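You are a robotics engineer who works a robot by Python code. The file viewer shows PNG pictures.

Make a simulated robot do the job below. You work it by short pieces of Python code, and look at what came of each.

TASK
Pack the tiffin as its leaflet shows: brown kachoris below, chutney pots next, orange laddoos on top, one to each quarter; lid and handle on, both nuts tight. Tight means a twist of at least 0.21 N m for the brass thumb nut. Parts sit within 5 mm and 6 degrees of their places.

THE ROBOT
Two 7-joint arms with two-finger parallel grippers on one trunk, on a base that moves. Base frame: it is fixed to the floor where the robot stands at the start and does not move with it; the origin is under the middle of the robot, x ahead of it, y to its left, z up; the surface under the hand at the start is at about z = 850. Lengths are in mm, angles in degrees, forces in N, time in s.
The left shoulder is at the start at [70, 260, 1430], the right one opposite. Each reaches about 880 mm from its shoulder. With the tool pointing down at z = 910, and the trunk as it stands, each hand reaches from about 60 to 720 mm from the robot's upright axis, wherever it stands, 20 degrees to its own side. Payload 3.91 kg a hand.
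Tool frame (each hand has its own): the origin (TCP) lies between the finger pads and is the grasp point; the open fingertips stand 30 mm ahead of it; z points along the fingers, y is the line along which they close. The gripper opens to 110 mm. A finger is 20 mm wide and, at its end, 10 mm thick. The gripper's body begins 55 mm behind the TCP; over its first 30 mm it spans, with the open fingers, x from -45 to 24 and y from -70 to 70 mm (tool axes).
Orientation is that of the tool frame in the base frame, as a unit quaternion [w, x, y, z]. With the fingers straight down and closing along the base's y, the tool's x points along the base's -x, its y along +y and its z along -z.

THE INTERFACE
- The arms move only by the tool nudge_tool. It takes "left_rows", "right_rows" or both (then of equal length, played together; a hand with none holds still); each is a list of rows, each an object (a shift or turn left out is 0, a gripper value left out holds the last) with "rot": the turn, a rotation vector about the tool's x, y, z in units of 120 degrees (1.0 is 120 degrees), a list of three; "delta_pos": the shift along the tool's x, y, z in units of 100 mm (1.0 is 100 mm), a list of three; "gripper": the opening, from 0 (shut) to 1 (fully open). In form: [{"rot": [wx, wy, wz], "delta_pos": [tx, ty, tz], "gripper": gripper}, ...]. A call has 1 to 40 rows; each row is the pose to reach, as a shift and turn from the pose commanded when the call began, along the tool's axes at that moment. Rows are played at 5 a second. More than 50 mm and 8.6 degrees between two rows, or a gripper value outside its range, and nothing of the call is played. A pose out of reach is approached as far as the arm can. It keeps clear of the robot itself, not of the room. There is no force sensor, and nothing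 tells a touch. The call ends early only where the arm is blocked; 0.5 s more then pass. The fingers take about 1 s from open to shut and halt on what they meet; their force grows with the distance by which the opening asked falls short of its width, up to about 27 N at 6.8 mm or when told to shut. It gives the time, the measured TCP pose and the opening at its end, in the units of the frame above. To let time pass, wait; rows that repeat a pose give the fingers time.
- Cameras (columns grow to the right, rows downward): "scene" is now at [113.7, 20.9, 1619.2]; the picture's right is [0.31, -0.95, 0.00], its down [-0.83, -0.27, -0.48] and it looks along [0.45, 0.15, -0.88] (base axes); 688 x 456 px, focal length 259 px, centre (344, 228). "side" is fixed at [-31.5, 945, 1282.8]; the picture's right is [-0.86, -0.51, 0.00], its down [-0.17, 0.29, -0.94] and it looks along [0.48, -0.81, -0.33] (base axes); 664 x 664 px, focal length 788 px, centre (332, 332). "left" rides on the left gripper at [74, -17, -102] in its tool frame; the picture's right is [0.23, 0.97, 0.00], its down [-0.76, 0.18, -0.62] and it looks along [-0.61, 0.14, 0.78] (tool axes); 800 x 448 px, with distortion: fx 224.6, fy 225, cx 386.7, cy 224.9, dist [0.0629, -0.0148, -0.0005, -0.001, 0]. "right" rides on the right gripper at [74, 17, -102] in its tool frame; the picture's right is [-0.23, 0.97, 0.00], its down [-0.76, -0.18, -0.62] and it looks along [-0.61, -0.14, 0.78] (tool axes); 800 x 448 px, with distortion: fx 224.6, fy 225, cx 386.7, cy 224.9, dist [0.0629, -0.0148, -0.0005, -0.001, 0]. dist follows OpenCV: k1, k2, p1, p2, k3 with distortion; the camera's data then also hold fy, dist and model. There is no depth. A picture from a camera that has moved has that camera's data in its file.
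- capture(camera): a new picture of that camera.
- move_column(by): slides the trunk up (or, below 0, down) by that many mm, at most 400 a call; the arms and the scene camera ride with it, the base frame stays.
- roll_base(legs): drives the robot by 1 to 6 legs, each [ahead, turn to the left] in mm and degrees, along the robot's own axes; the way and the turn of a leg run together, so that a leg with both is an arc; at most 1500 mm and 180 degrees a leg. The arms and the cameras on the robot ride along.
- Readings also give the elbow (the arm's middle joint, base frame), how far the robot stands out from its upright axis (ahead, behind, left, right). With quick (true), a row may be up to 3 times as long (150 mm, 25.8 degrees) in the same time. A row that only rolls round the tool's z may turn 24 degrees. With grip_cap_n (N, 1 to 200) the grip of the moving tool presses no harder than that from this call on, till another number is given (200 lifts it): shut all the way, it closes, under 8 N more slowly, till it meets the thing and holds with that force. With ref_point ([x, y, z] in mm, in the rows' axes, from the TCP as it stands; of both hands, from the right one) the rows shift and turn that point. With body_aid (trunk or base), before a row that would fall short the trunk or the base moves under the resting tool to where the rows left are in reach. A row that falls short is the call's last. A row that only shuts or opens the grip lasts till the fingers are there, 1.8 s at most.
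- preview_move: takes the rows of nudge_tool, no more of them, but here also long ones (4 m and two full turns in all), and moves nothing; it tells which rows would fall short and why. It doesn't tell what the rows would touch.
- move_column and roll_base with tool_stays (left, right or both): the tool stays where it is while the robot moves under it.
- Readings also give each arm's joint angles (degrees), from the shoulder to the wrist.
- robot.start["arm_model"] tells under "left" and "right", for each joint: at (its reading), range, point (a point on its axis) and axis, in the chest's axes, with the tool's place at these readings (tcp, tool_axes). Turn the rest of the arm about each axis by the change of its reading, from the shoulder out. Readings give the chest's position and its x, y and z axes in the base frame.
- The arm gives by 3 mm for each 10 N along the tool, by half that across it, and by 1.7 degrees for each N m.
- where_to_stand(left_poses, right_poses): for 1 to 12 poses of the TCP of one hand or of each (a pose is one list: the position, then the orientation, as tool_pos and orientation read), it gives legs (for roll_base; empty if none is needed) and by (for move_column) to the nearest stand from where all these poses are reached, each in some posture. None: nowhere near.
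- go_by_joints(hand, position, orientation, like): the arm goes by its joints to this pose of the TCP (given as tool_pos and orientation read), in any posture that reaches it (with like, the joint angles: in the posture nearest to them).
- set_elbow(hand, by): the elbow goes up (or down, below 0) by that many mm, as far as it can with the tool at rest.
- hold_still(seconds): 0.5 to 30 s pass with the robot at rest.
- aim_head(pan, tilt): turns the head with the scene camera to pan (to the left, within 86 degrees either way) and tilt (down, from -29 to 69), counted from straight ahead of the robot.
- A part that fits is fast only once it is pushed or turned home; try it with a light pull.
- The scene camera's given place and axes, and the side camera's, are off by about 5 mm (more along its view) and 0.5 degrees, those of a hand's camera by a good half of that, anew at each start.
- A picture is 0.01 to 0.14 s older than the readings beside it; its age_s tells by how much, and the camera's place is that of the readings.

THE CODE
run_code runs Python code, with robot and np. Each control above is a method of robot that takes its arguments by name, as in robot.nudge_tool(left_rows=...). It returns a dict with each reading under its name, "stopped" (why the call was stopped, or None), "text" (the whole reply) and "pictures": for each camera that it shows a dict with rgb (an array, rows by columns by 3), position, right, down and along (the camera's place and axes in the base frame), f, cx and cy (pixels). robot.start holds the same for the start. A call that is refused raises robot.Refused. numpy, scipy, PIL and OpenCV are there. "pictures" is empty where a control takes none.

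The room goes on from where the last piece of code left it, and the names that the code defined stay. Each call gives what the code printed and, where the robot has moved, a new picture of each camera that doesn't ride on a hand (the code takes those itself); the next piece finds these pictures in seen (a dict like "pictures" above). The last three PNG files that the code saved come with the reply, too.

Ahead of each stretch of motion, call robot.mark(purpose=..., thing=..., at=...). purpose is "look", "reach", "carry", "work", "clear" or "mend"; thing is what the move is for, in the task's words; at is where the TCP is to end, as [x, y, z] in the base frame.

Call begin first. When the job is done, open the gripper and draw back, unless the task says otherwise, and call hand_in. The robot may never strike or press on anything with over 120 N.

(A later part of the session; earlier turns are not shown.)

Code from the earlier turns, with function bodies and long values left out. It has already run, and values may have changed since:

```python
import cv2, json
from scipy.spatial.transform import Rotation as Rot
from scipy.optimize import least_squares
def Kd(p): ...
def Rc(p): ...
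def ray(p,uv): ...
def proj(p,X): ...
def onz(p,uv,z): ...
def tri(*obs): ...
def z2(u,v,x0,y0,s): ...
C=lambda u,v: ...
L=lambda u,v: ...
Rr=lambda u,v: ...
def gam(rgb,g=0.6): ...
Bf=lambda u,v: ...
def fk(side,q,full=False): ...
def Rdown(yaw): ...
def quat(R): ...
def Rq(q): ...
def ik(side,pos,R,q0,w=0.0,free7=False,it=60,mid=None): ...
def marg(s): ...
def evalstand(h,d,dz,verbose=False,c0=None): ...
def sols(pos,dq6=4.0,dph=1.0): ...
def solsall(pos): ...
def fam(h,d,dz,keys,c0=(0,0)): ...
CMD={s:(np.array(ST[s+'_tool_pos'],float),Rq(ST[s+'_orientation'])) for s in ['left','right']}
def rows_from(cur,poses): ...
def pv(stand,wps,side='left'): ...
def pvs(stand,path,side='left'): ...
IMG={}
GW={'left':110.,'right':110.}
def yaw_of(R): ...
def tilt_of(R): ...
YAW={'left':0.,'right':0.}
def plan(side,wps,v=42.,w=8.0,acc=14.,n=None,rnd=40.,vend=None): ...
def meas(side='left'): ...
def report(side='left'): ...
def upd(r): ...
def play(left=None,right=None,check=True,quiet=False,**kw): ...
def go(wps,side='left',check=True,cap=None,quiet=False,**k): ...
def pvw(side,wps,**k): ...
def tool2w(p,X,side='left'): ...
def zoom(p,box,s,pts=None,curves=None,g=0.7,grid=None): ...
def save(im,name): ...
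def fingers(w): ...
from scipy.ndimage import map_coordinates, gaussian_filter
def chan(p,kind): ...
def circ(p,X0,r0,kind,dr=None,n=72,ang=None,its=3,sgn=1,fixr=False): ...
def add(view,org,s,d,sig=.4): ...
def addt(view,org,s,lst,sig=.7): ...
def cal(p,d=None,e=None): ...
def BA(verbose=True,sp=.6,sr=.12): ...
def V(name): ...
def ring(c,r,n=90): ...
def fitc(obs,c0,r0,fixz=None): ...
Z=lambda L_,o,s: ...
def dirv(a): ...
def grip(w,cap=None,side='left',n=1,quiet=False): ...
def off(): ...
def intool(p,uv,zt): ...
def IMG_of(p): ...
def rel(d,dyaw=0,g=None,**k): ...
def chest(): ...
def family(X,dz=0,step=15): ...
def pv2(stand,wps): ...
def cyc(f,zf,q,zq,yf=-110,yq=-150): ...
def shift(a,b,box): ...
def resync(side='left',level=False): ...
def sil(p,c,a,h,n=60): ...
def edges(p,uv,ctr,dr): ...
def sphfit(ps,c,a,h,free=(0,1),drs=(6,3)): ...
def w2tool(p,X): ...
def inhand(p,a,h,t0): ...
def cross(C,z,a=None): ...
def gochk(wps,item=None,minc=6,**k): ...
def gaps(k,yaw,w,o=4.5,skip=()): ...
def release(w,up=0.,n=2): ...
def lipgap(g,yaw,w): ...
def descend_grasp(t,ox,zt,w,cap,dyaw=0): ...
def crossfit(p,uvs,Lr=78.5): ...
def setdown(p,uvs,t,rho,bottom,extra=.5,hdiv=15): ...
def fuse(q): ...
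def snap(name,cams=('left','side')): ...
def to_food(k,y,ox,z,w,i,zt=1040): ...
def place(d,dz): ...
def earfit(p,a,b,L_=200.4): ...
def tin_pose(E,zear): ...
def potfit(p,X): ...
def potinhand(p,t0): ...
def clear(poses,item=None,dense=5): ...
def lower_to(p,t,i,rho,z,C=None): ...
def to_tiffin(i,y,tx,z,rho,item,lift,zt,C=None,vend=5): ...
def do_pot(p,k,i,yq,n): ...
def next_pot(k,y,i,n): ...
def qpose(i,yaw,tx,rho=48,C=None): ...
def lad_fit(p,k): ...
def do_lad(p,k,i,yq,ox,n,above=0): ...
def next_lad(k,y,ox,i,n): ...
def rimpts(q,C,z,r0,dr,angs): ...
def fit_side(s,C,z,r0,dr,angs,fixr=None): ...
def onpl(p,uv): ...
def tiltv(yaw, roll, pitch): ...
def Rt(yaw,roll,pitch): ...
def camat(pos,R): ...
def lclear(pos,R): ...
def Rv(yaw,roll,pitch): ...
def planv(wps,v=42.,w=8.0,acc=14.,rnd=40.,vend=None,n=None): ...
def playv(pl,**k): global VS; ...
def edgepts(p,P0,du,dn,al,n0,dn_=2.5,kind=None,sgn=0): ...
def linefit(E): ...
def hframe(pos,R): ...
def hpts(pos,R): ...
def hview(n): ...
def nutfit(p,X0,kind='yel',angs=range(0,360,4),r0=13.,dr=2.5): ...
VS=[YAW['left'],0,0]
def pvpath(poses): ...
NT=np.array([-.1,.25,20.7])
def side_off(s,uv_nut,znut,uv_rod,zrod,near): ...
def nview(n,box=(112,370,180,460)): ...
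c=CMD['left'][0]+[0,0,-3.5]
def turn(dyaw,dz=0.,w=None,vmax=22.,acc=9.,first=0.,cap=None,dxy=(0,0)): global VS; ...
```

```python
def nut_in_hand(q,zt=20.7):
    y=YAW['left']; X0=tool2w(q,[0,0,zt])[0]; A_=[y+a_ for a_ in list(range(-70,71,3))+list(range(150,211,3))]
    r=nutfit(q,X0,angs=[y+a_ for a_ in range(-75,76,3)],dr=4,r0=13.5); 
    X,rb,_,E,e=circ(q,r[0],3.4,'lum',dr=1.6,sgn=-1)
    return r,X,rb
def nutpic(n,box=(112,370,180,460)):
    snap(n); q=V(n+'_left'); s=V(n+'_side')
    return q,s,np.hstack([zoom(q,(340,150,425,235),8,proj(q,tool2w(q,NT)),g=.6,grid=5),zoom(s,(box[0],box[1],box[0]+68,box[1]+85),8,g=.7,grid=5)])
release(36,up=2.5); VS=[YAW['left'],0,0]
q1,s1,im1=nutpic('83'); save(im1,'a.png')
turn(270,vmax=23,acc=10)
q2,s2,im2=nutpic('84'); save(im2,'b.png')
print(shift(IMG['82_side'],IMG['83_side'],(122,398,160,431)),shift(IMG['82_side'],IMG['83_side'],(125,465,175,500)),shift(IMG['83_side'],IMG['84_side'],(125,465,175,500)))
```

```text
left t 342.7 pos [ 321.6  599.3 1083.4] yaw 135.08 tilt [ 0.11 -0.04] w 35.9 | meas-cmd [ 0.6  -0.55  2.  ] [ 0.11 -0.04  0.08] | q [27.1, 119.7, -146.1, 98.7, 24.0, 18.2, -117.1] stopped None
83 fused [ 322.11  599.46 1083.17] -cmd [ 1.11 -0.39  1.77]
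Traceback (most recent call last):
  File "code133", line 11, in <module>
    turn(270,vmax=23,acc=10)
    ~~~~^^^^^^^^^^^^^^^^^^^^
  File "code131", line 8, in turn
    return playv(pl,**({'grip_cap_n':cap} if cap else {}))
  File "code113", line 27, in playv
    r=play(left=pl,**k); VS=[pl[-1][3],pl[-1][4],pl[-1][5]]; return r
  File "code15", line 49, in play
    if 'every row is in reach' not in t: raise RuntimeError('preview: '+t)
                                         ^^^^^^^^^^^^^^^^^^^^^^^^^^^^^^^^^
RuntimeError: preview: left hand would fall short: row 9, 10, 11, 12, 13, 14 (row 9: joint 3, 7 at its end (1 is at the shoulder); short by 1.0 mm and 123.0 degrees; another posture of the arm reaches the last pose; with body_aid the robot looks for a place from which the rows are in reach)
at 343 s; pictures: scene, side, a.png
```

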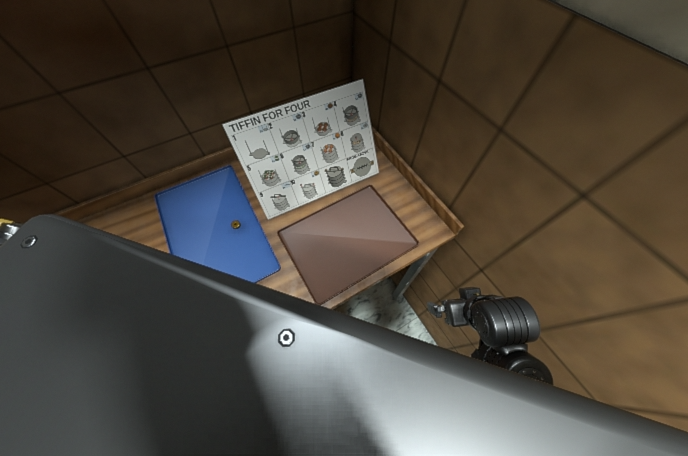

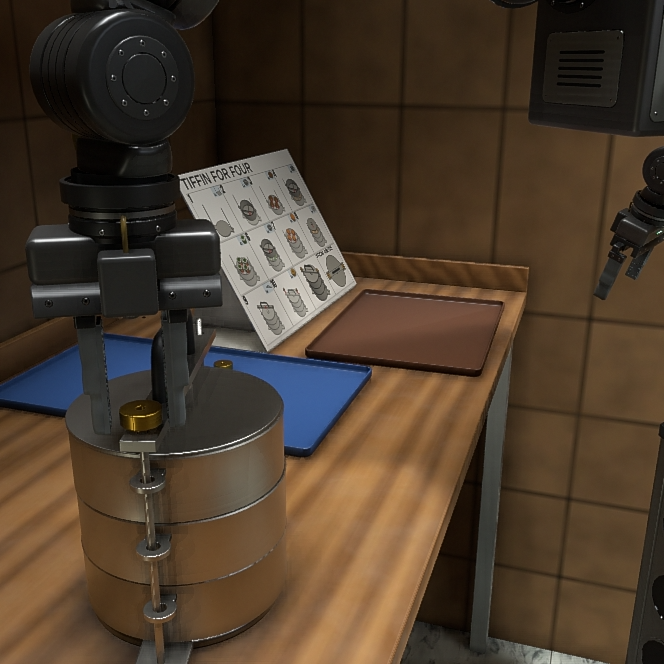

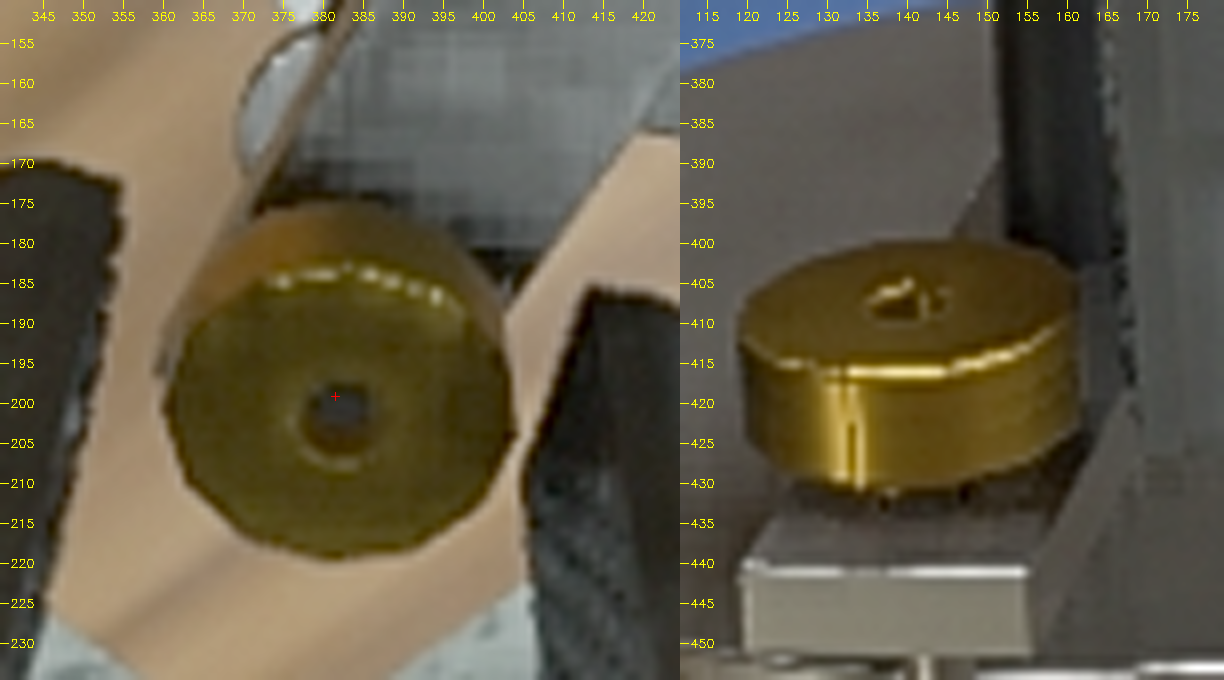

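```python
def rows_from(cur,poses):
    p0,R0=cur; rows=[]; prev=np.zeros(3)
    for ps in poses:
        rv=Rot.from_matrix(R0.T@ps[1]).as_rotvec(degrees=True); n_=np.linalg.norm(rv)
        if n_>1e-6: rv=min((rv*(1+k*360/n_) for k in (-1,0,1)),key=lambda x:np.linalg.norm(x-prev))
        prev=rv
        r={'delta_pos':[float(v) for v in R0.T@(np.array(ps[0],float)-p0)/100],'rot':[float(v) for v in rv/120]}
        if len(ps)>2 and ps[2] is not None: r['gripper']=float(np.clip(ps[2]/110,0,1))
        rows.append(r)
    return rows
c=CMD['left'][0]
for top in (45,75,90,105): print(top,pvpath([(c,Rdown(a_)) for a_ in np.arange(-210,top+1,15)])[:120])
print(pvpath([(c,Rdown(a_)) for a_ in np.arange(-240,-316,-15)])[:200])
turn(270,vmax=23,acc=10)
q2,s2,im2=nutpic('84'); save(im2,'b.png')
print(shift(IMG['82_side'],IMG['83_side'],(122,398,160,431)),shift(IMG['82_side'],IMG['83_side'],(125,465,175,500)),shift(IMG['83_side'],IMG['84_side'],(125,465,175,500)))
```

```text
45 every row is in reach
75 every row is in reach
90 every row is in reach
105 left hand would fall short: row 22 (row 22: joint 2, 7 at its end (1 is at the shoulder); short by 2.0 mm and 8.0 degree
left hand would fall short: row 4, 5, 6 (row 4: joint 3, 7 at its end (1 is at the shoulder); short by 1.0 mm and 3.0 degrees; another posture of the arm reaches the last pose; with body_aid the robot
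left t 346.0 pos [ 321.2  599.5 1083.1] yaw 44.92 tilt [0.21 0.09] w 35.9 | meas-cmd [ 0.2  -0.35  1.7 ] [ 0.21  0.09 -0.08] | q [62.6, 143.3, -122.5, 97.6, -38.6, 15.6, 126.5] stopped None
84 fused [ 321.4   599.25 1082.33] -cmd [ 0.4  -0.6   0.93]
(array([-0.25,  0.  ]), 0.952) (array([0., 0.]), 0.979) (array([0., 0.]), 0.981)
at 346 s; pictures: scene, side, b.png
```

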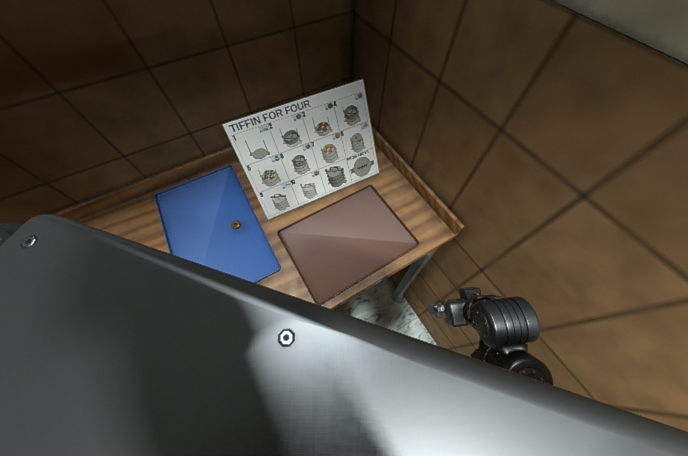

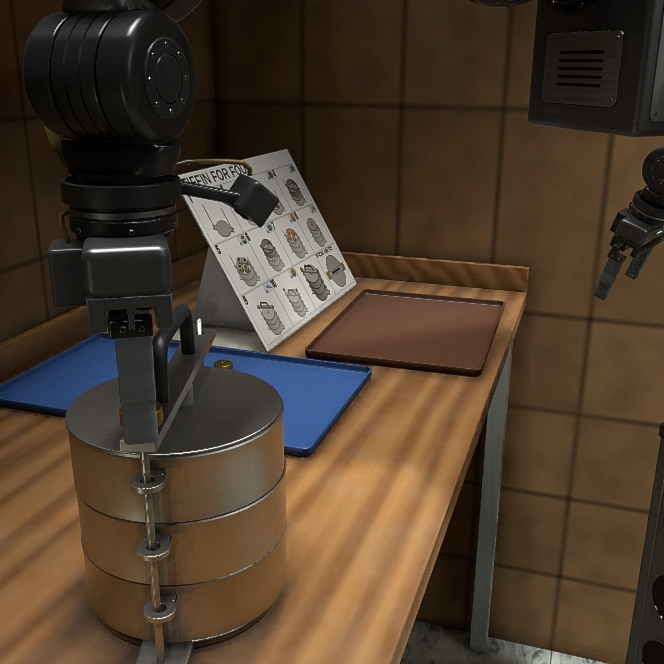

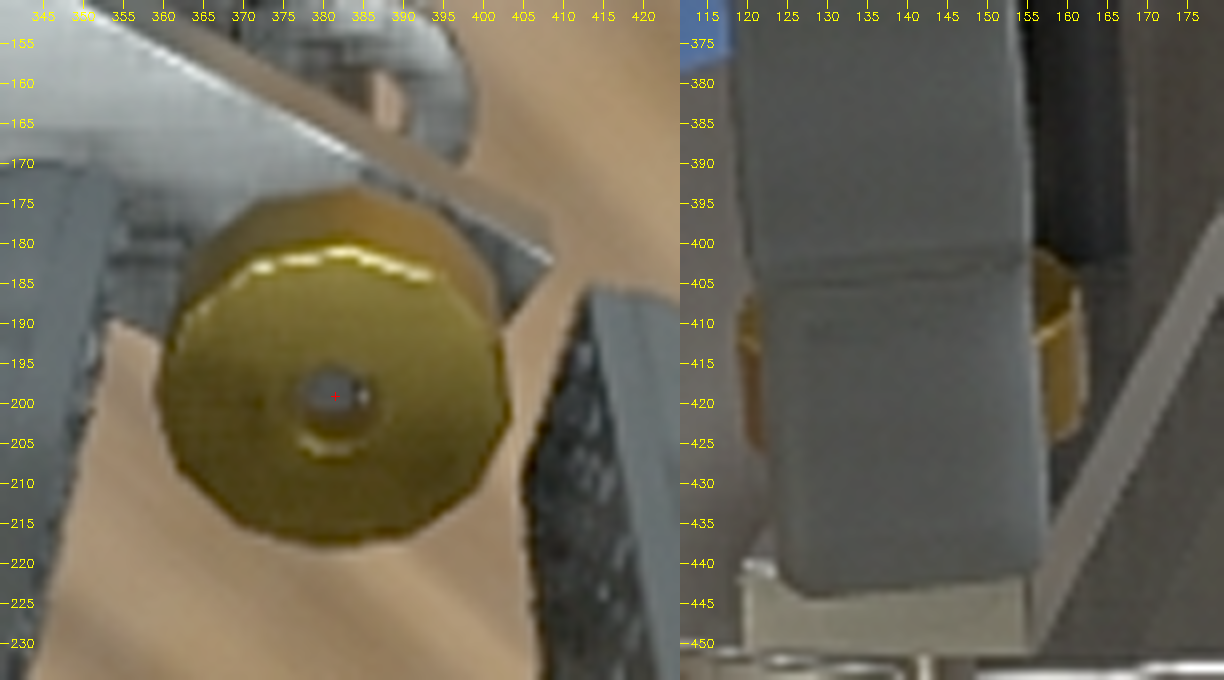

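```python
def sshift(a,b,box,m=8):
    x0,y0,x1,y1=box; A_=cv2.cvtColor(a['rgb'],cv2.COLOR_RGB2GRAY).astype(np.float32);B_=cv2.cvtColor(b['rgb'],cv2.COLOR_RGB2GRAY).astype(np.float32)
    s=8; T_=cv2.resize(A_[y0:y1,x0:x1],None,fx=s,fy=s,interpolation=cv2.INTER_CUBIC); S_=cv2.resize(B_[y0-m:y1+m,x0-m:x1+m],None,fx=s,fy=s,interpolation=cv2.INTER_CUBIC)
    r=cv2.matchTemplate(S_,T_,cv2.TM_CCOEFF_NORMED); _,mx,_,loc=cv2.minMaxLoc(r); return np.round(np.array(loc)/s-m,2).tolist(),round(mx,2)
def trackL(n,ref='83'):
    a_,b_=IMG[ref+'_side'],IMG[n+'_side']
    print(n,'nut',sshift(a_,b_,(126,400,152,432)),'bar',sshift(a_,b_,(124,437,152,455)),'ear',sshift(a_,b_,(125,465,175,500)),'foot',sshift(a_,b_,(130,590,200,650)),'tin right',sshift(a_,b_,(255,470,300,600)))
def stroke(dyaw,dxy=(0,0),dz0=0.,pitch=1.0,vmax=22,acc=8):
    global VS
    c,R=CMD['left']; play(left=[(c+[dxy[0],dxy[1],dz0],R,0,YAW['left'])],quiet=True,check=False) if False else None
    if np.hypot(*dxy)>0 or dz0: play(left=[(c+[dxy[0],dxy[1],dz0],R,GW['left'],YAW['left'])],quiet=True,check=False)
    grip(0,quiet=True); VS=[YAW['left'],0,0]; turn(dyaw,dz=dyaw/360*pitch,vmax=vmax,acc=acc)
robot.mark(purpose='work',thing='screw the first nut down',at=[321,598,1081])
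c,R=CMD['left']; play(left=[(c+[-.7,0,0],R,29,YAW['left'])],quiet=True,check=False)
stroke(-300)
q1,s1,im1=nutpic('85'); save(im1,'a.png'); trackL('85')
```

```text
left t 351.3 pos [ 320.   598.1 1082. ] yaw 105.27 tilt [-0.16 -0.02] w 25.3 | meas-cmd [-0.3  -1.75  1.43] [-0.16 -0.02  0.27] | q [27.6, 119.2, -147.1, 98.4, 24.8, 18.1, -146.8] stopped None
85 fused [ 320.5   598.45 1081.16] -cmd [ 0.2  -1.4   0.59]
85 nut ([-0.12, 1.12], 0.89) bar ([-0.5, 0.0], 0.98) ear ([-0.12, 0.0], 0.94) foot ([-0.12, 0.0], 0.98) tin right ([0.0, 0.0], 0.99)
at 351 s; pictures: scene, side, a.png
```

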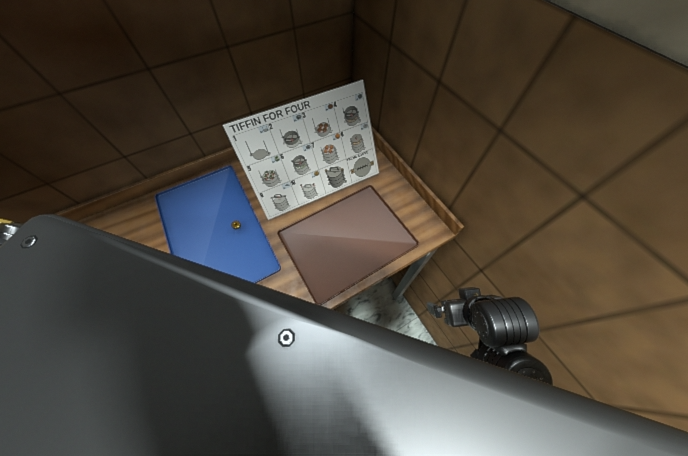

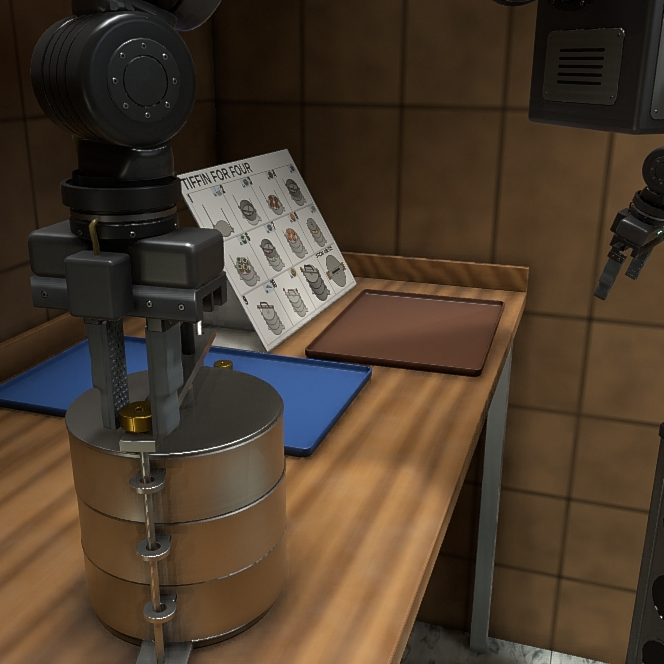

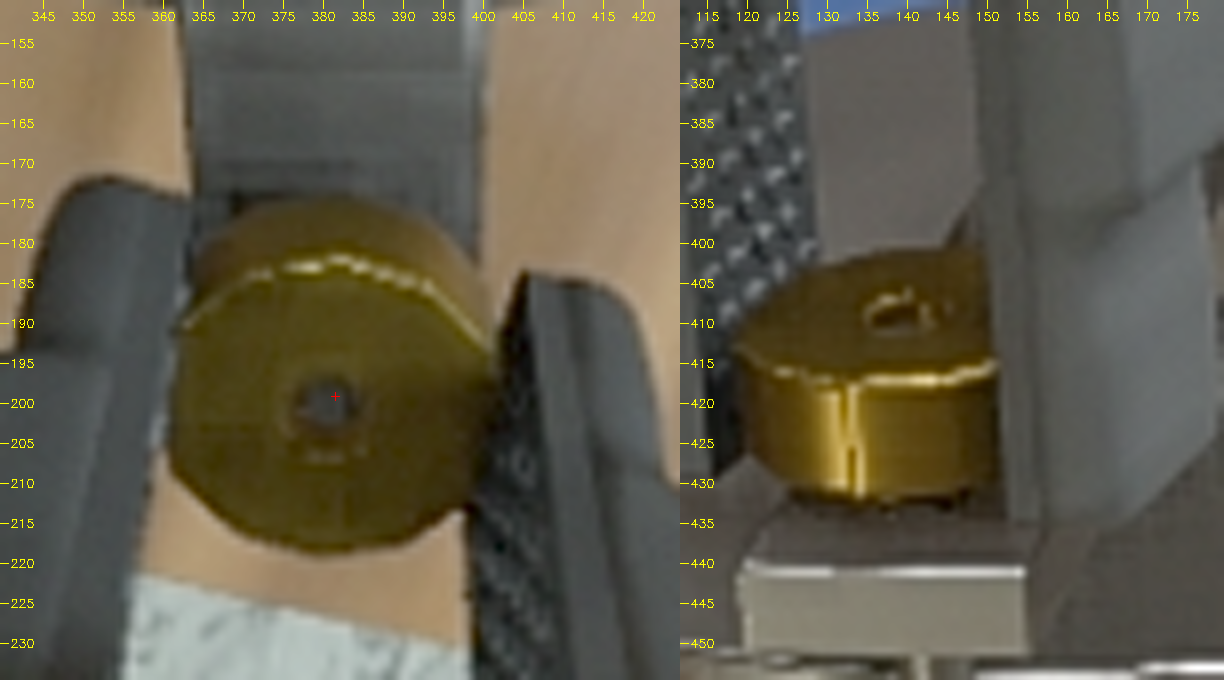

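```python
def cycle(back,fwd,w=35,**k):
    global VS
    release(w); VS=[YAW['left'],0,0]; turn(back,vmax=23,acc=10); stroke(fwd,**k)
cycle(330,-330)
q1,s1,im1=nutpic('86'); save(im1,'a.png'); trackL('86')
```

```text
left t 352.0 pos [ 318.5  598.3 1082.6] yaw 105.27 tilt [-0.16 -0.02] w 35.1 | meas-cmd [-1.8  -1.55  2.03] [-0.16 -0.02  0.27] | q [27.5, 119.3, -147.1, 98.4, 24.8, 18.1, -146.9] stopped None
left t 355.8 pos [ 318.9  597.8 1082.1] yaw 75.05 tilt [ 0.16 -0.02] w 35.1 | meas-cmd [-1.4  -2.05  1.53] [ 0.16 -0.02  0.05] | q [70.4, 146.5, -116.7, 96.4, -50.8, 12.0, 151.7] stopped None
left t 360.3 pos [ 319.5  599.  1081.2] yaw 104.79 tilt [ 0.2 -0.3] w 25.3 | meas-cmd [-0.8  -0.85  1.55] [ 0.2  -0.3  -0.21] | q [27.9, 119.6, -146.9, 98.6, 24.2, 17.9, -147.5] stopped None
86 fused [ 320.01  598.99 1081.07] -cmd [-0.29 -0.86  1.42]
86 nut ([-0.5, 2.5], 0.78) bar ([-0.62, 0.0], 0.95) ear ([-0.12, 0.0], 0.91) foot ([-0.12, 0.0], 0.96) tin right ([0.0, 0.0], 0.99)
at 360 s; pictures: scene, side, a.png
```

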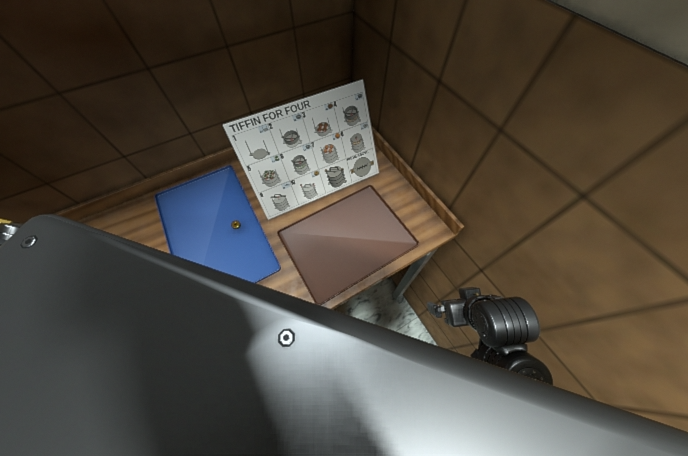

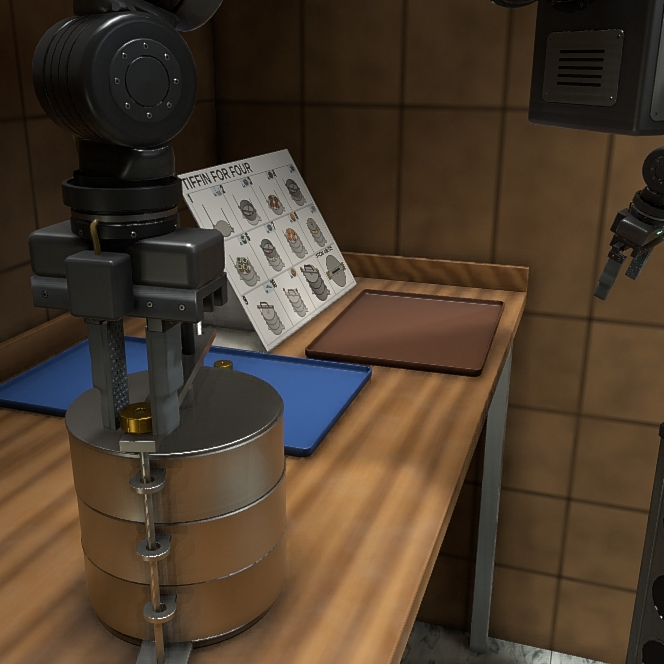

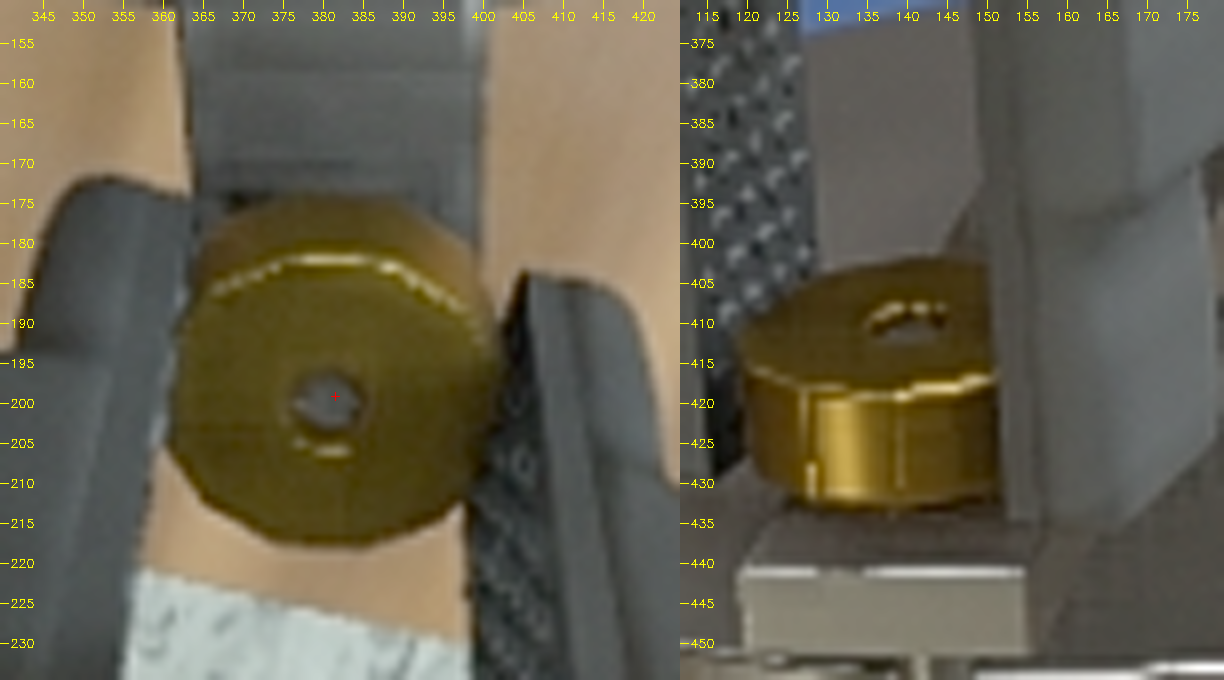

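```python
def phase(n,zt=20.7,x0=-1.):
    q=V(n+'_left'); y=yaw_of(Rq(q['st']['left_orientation'])); X0=tool2w(q,[x0,0,zt])[0]
    # facet phase from the outline, with the axis free
    ch=gaussian_filter(q['rgb'].astype(float),(.5,.5,0)); E=[]
    for a_ in list(range(-62,63,2)):
        rs=np.linspace(11,16.5,56); P=X0+rs[:,None]*dirv(y+a_); uv=proj(q,P)
        v=np.array([map_coordinates(ch[...,k],[uv[:,1],uv[:,0]],order=3) for k in range(3)]); g=np.linalg.norm(np.gradient(v,axis=1),axis=0); k=g.argmax()
        if 0<k<55: E.append(P[k])
    E=np.array(E); out=[]
    for ph in range(0,30):
        def res(x):
            d=E[:,:2]-x[:2]; th=np.degrees(np.arctan2(d[:,1],d[:,0]))-y; return np.linalg.norm(d,axis=1)*np.cos(np.radians((th-ph+15)%30-15))-x[2]
        out.append(least_squares(res,[X0[0],X0[1],13.5],loss='cauchy',f_scale=.15).cost)
    out=np.array(out); return int(out.argmin()),round(out.min()/out.max(),2)
for n in ('76','80','81','82','83','84','85','86'): print(n,phase(n))
turn(-12,vmax=6,acc=4)
q1,s1,im1=nutpic('87'); save(im1,'a.png'); trackL('87'); print(phase('87'))
```

```text
76 (25, np.float64(0.23))
80 (24, np.float64(0.2))
81 (23, np.float64(0.81))
82 (23, np.float64(0.27))
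83 (24, np.float64(0.17))
84 (24, np.float64(0.19))
85 (24, np.float64(0.29))
86 (8, np.float64(0.29))
left t 361.4 pos [ 319.5  599.1 1081.1] yaw 93.08 tilt [ 0.17 -0.16] w 25.3 | meas-cmd [-0.8  -0.75  1.45] [ 0.17 -0.16  0.08] | q [27.7, 119.2, -147.2, 98.5, 24.8, 17.8, -159.0] stopped None
87 fused [ 319.79  599.11 1080.8 ] -cmd [-0.51 -0.74  1.15]
87 nut ([0.75, 2.62], 0.73) bar ([-0.88, 0.0], 0.93) ear ([-0.12, 0.0], 0.91) foot ([-0.12, 0.0], 0.96) tin right ([0.0, 0.0], 0.99)
(8, np.float64(0.28))
at 361 s; pictures: scene, side, a.png
```

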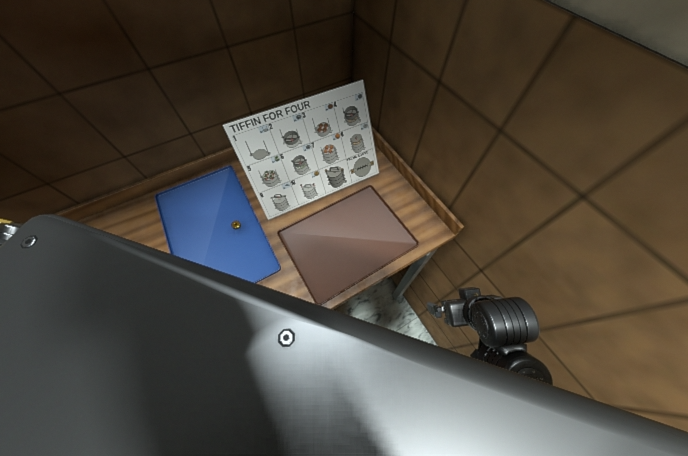

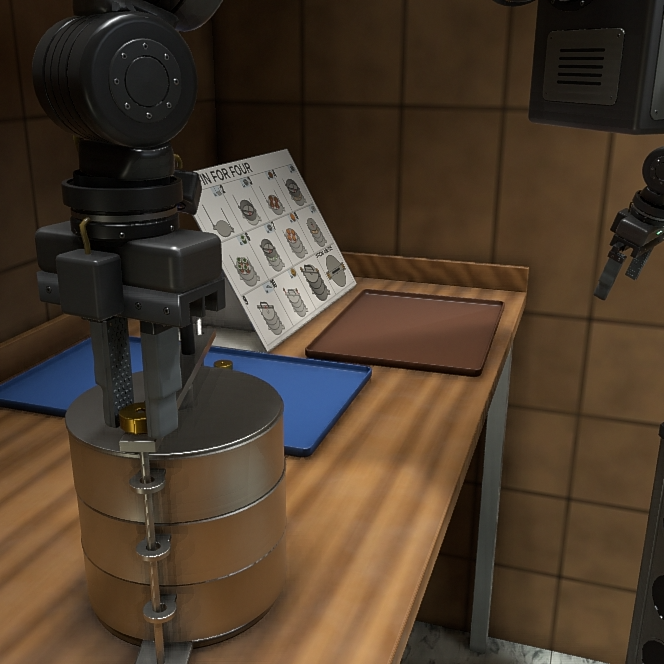

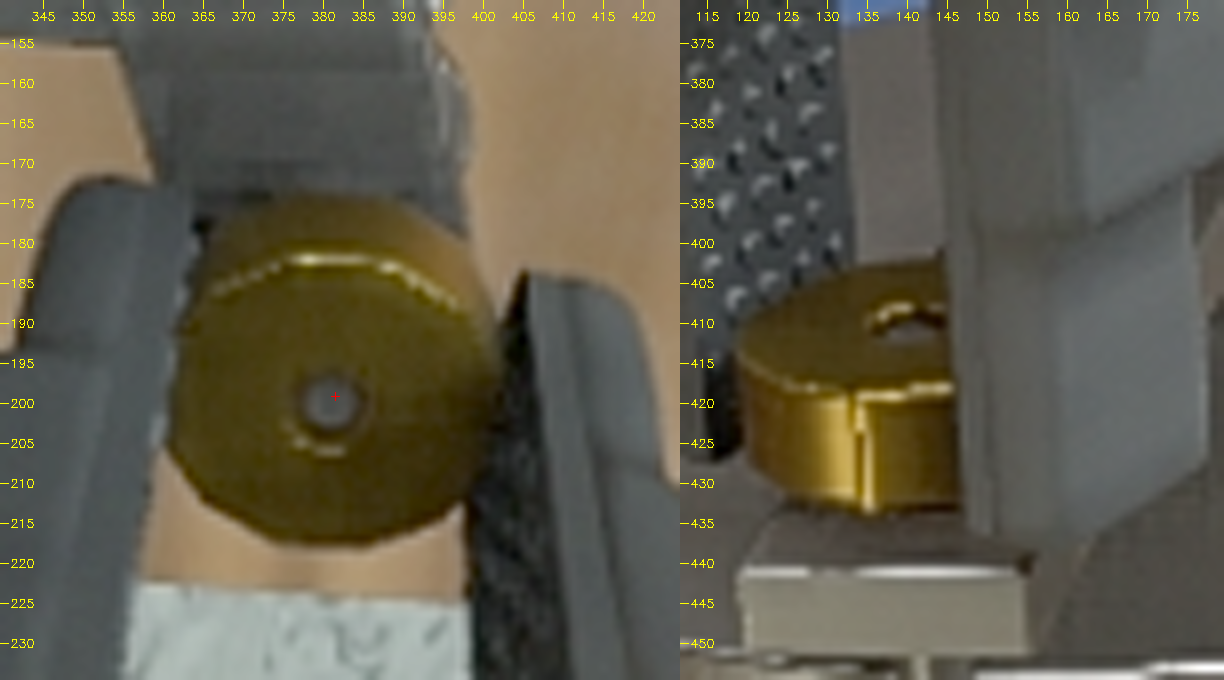

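```python
release(37); VS=[YAW['left'],0,0]; turn(327,vmax=23,acc=10)
q2,s2,im2=nutpic('88'); save(im2,'b.png'); print('phase',phase('88'))
grip(0,cap=16,quiet=True); VS=[YAW['left'],0,0]; turn(-300,dz=-.6,vmax=20,acc=7)
q1,s1,im1=nutpic('89'); save(im1,'a.png'); trackL('89'); print(phase('89'))
```

```text
left t 362.1 pos [ 319.7  599.4 1080.9] yaw 93.08 tilt [ 0.17 -0.16] w 37.2 | meas-cmd [-0.6  -0.45  1.25] [ 0.17 -0.16  0.08] | q [27.7, 119.2, -147.2, 98.4, 24.9, 17.8, -159.0] stopped None
left t 366.1 pos [ 319.4  598.4 1081.4] yaw 60.00 tilt [ 0.16 -0.04] w 37.2 | meas-cmd [-0.9  -1.45  1.75] [ 0.16 -0.04  0.  ] | q [67.9, 145.4, -118.9, 96.7, -46.8, 13.3, 138.1] stopped None
88 fused [ 319.81  598.53 1081.44] -cmd [-0.49 -1.32  1.79]
phase (13, np.float64(0.21))
left t 371.5 pos [ 319.4  600.4 1080.4] yaw 120.00 tilt [0. 0.] w 25.7 | meas-cmd [-0.9   0.55  1.35] [ 0.  0. -0.] | q [28.5, 120.1, -146.6, 98.5, 23.0, 18.3, -132.8] stopped None
89 fused [ 320.16  600.05 1081.05] -cmd [-0.14  0.2   2.  ]
89 nut ([-0.75, 3.88], 0.81) bar ([-1.0, 0.0], 0.89) ear ([-0.75, 0.12], 0.86) foot ([-0.38, 0.0], 0.92) tin right ([-0.12, 0.0], 0.99)
(23, np.float64(0.21))
at 371 s; pictures: scene, side, b.png, a.png
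```

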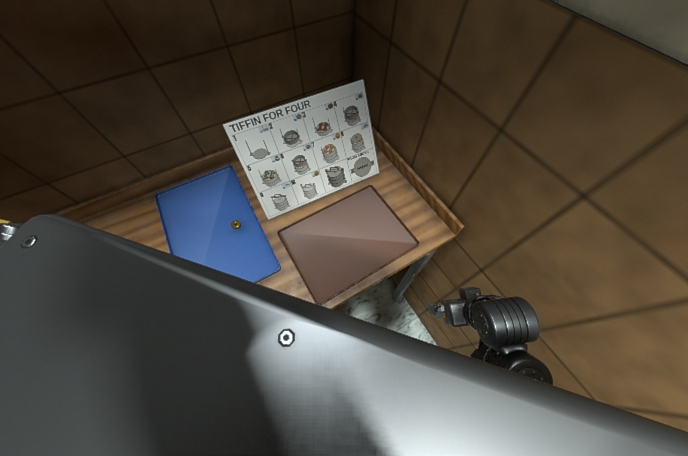

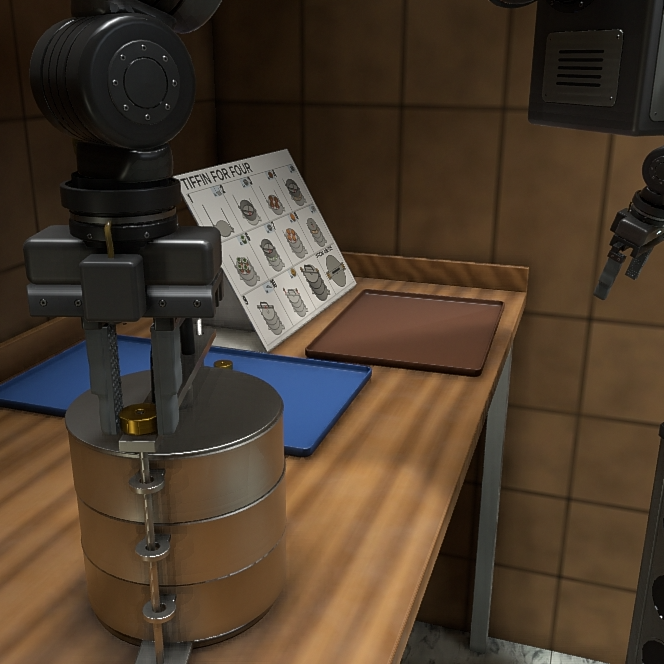

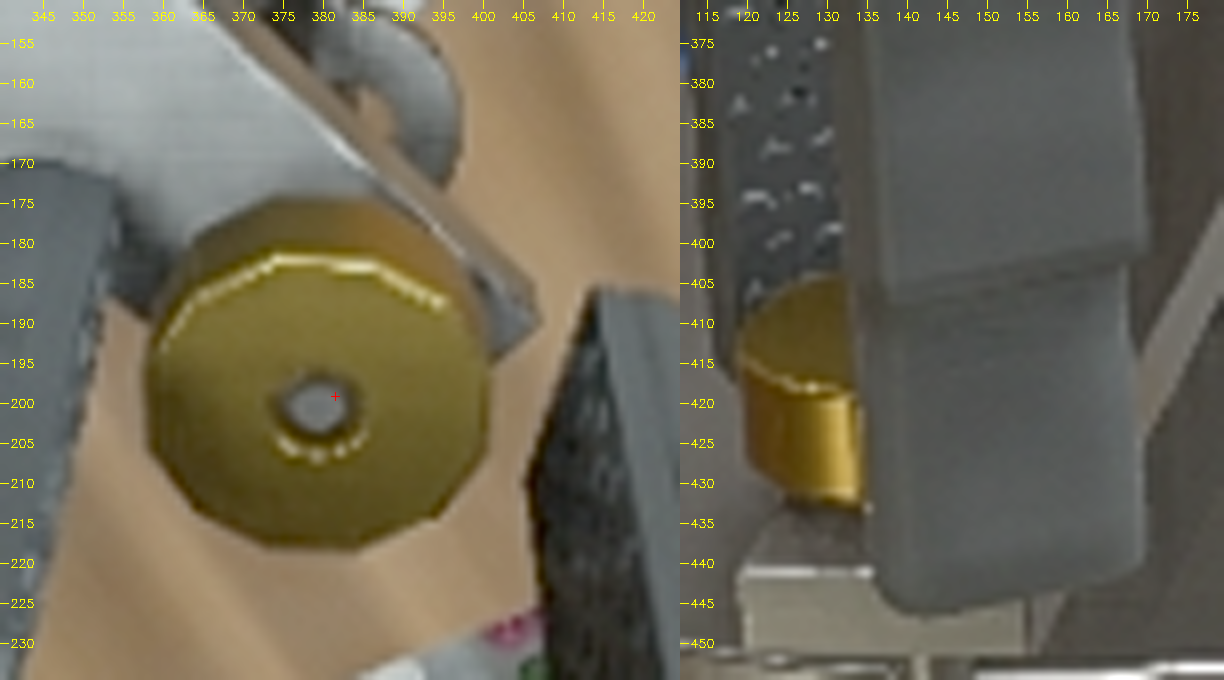

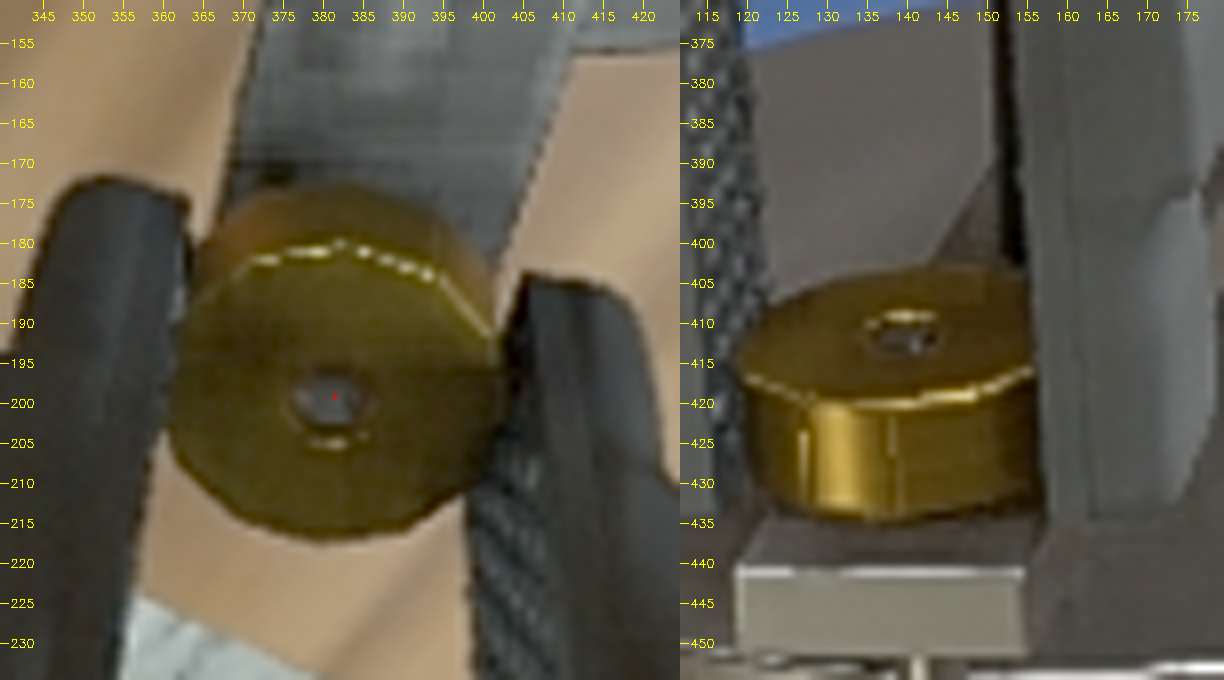

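```python
release(37); VS=[YAW['left'],0,0]; turn(300,vmax=23,acc=10,dxy=(.5,-.6))
q2,s2,im2=nutpic('90'); save(im2,'b.png'); print('phase',phase('90'))
grip(0,cap=16,quiet=True); VS=[YAW['left'],0,0]; turn(-300,dz=-.6,vmax=20,acc=7,dxy=(-.5,.6))
q1,s1,im1=nutpic('91'); save(im1,'a.png'); trackL('91'); print(phase('91'))
```

```text
left t 372.7 pos [ 319.1  599.9 1080.9] yaw 120.00 tilt [0.06 0.1 ] w 37.5 | meas-cmd [-1.2   0.05  1.85] [ 0.06  0.1  -0.  ] | q [28.5, 120.1, -146.6, 98.5, 23.0, 18.3, -132.8] stopped None
left t 376.6 pos [ 319.   599.2 1081.3] yaw 60.26 tilt [ 0.16 -0.04] w 37.5 | meas-cmd [-1.8  -0.05  2.25] [ 0.16 -0.04  0.26] | q [68.1, 145.6, -118.9, 96.9, -46.7, 13.1, 138.4] stopped None
90 fused [ 320.2   597.91 1081.13] -cmd [-0.6  -1.34  2.08]
phase (22, np.float64(0.13))
left t 381.5 pos [ 320.6  598.4 1079. ] yaw 120.10 tilt [ 0.2  -0.11] w 27.1 | meas-cmd [ 0.3  -1.45  0.55] [ 0.2  -0.11  0.1 ] | q [28.7, 120.0, -146.7, 98.7, 23.0, 17.7, -132.8] stopped None
91 fused [ 321.01  598.83 1079.52] -cmd [ 0.71 -1.02  1.07]
91 nut ([-0.62, 5.0], 0.84) bar ([-0.88, 0.38], 0.74) ear ([-0.75, 0.12], 0.87) foot ([-0.38, 0.0], 0.92) tin right ([-0.12, 0.12], 0.99)
(22, np.float64(0.11))
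at 381 s; pictures: scene, side, b.png, a.png
```

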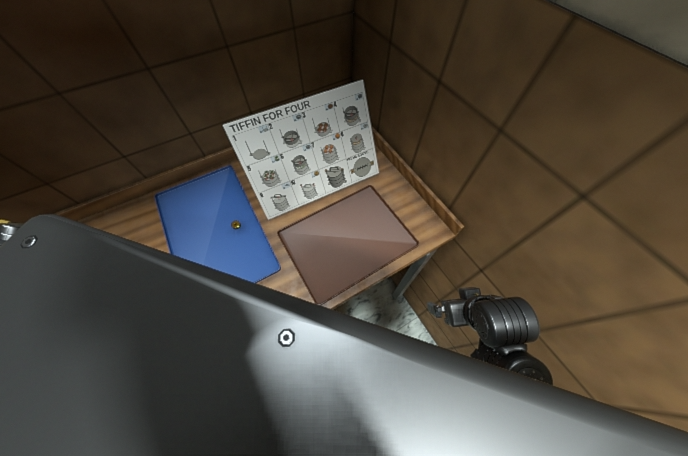

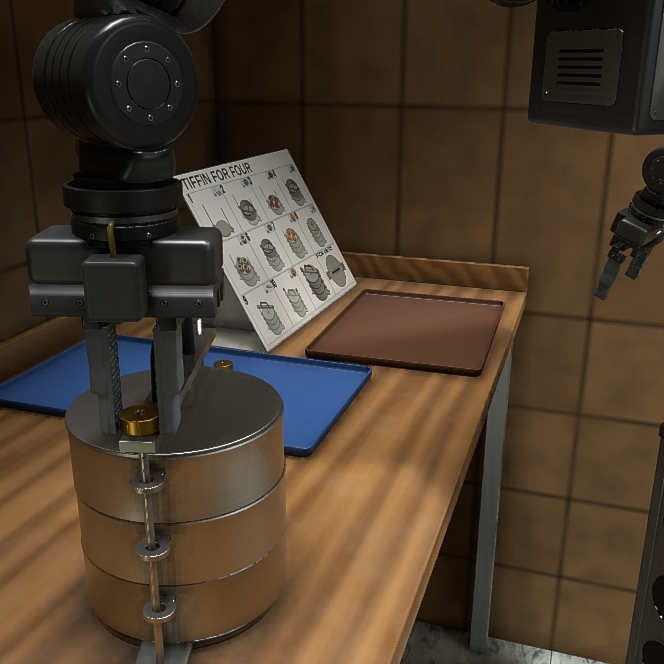

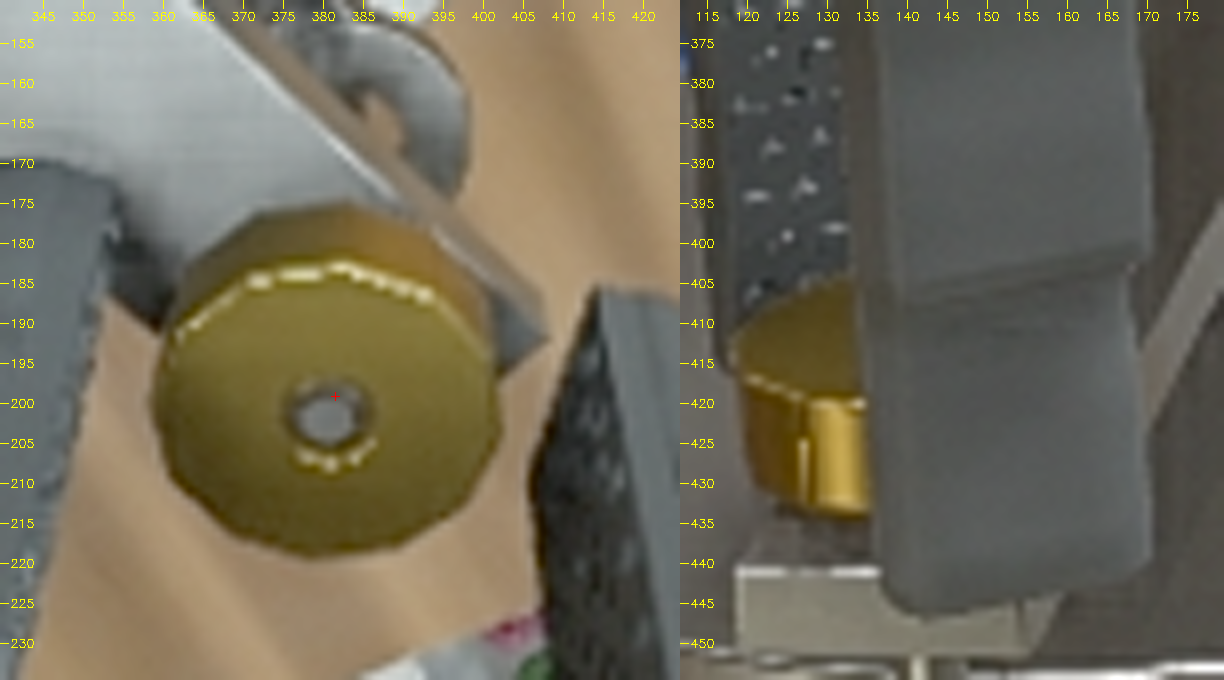

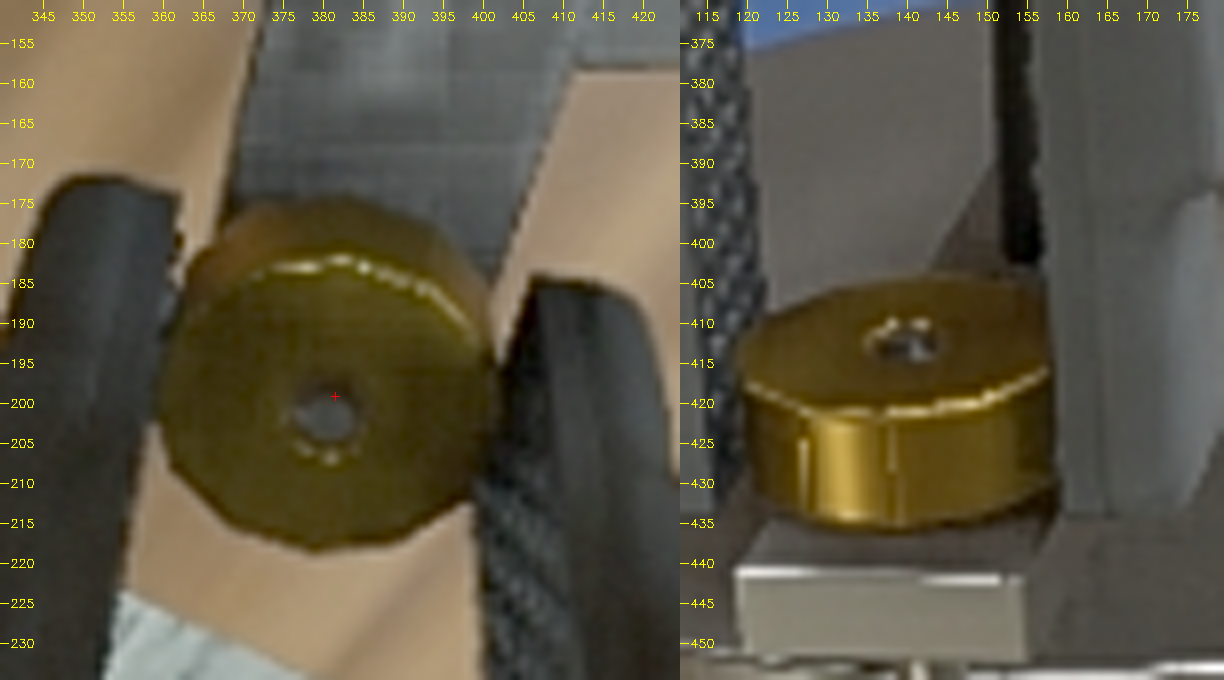

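```python
c=CMD['left'][0].copy(); GL=c.copy(); N1=np.array([644.9,107.3,864.3])
robot.mark(purpose='clear',thing='first brass thumb nut',at=[c[0],c[1],1130]); release(37); VS=[YAW['left'],0,0]
W=[(c[0],c[1],1138,-232,38),(490,590,1138,-170,40),(640,320,1030,-90,40),(N1[0],N1[1],960,-63,40),(N1[0],N1[1],918,-63,40)]
pl=planv(W,rnd=[25,100,100,35],v=45,acc=10,vend=7,w=7.8)
print(len(pl),clear(pl),min(min(lclear(a_[0],a_[1]).values()) for a_ in pl)); print(np.array([np.r_[a_[0],a_[3]] for a_ in pl[:7]]))
robot.mark(purpose='reach',thing='second brass thumb nut',at=[N1[0],N1[1],885])
playv(pl); snap('92'); p=V('92_left'); s=V('92_side')
X,rf,ph,e,E=nutfit(p,N1); X,rf,ph,e,E=nutfit(p,X); print(X,rf,ph,e,w2tool(p,X))
save(zoom(p,(300,110,470,250),7,E,g=.7,grid=10),'a.png'); save(zoom(s,(60,290,300,490),5,g=.6,grid=10),'b.png')
print('R end',sshift(IMG['74_side'],IMG['92_side'],(202,324,217,345)),'rod R',sshift(IMG['74_side'],IMG['92_side'],(192,314,204,327))); trackL('92')
```

```text
left t 382.2 pos [ 318.7  598.7 1079. ] yaw 120.00 tilt [ 0.26 -0.02] w 36.9 | meas-cmd [-1.6  -1.15  0.55] [ 0.26 -0.02 -0.  ] | q [28.9, 120.0, -146.8, 98.6, 23.0, 17.8, -132.9] stopped None
30 (-3.0, 'fing', 0) 55.7
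[[ 320.3   599.85 1085.42 -239.06]
 [ 320.3   599.85 1102.09 -236.82]
 [ 321.83  599.76 1127.69 -232.83]
 [ 335.34  598.98 1138.   -226.5 ]
 [ 356.31  597.76 1138.   -218.84]
 [ 377.55  596.53 1138.   -211.08]
 [ 398.78  595.29 1138.   -203.33]]
left t 388.5 pos [646.  105.8 917.4] yaw -63.09 tilt [0.22 0.14] w 39.9 | meas-cmd [ 1.1 -1.5 -0.6] [ 0.22  0.14 -0.09] | q [40.1, 64.1, -63.7, 96.0, -71.9, -21.5, 86.7] stopped None
92 fused [646.35 105.87 917.08] -cmd [ 1.45 -1.43 -0.92]
[645.87 108.27 864.3 ] 13.4853406531986 26.26078691614813 0.08394617741760868 [ 2.06  0.66 52.79]
R end ([1.0, 0.12], 0.94) rod R ([1.0, 0.62], 0.89)
92 nut ([-0.88, 4.88], 0.78) bar ([-0.75, 0.12], 0.56) ear ([-0.62, 0.0], 0.87) foot ([-0.38, 0.0], 0.92) tin right ([-0.25, 0.12], 0.94)
at 389 s; pictures: scene, side, a.png, b.png
```

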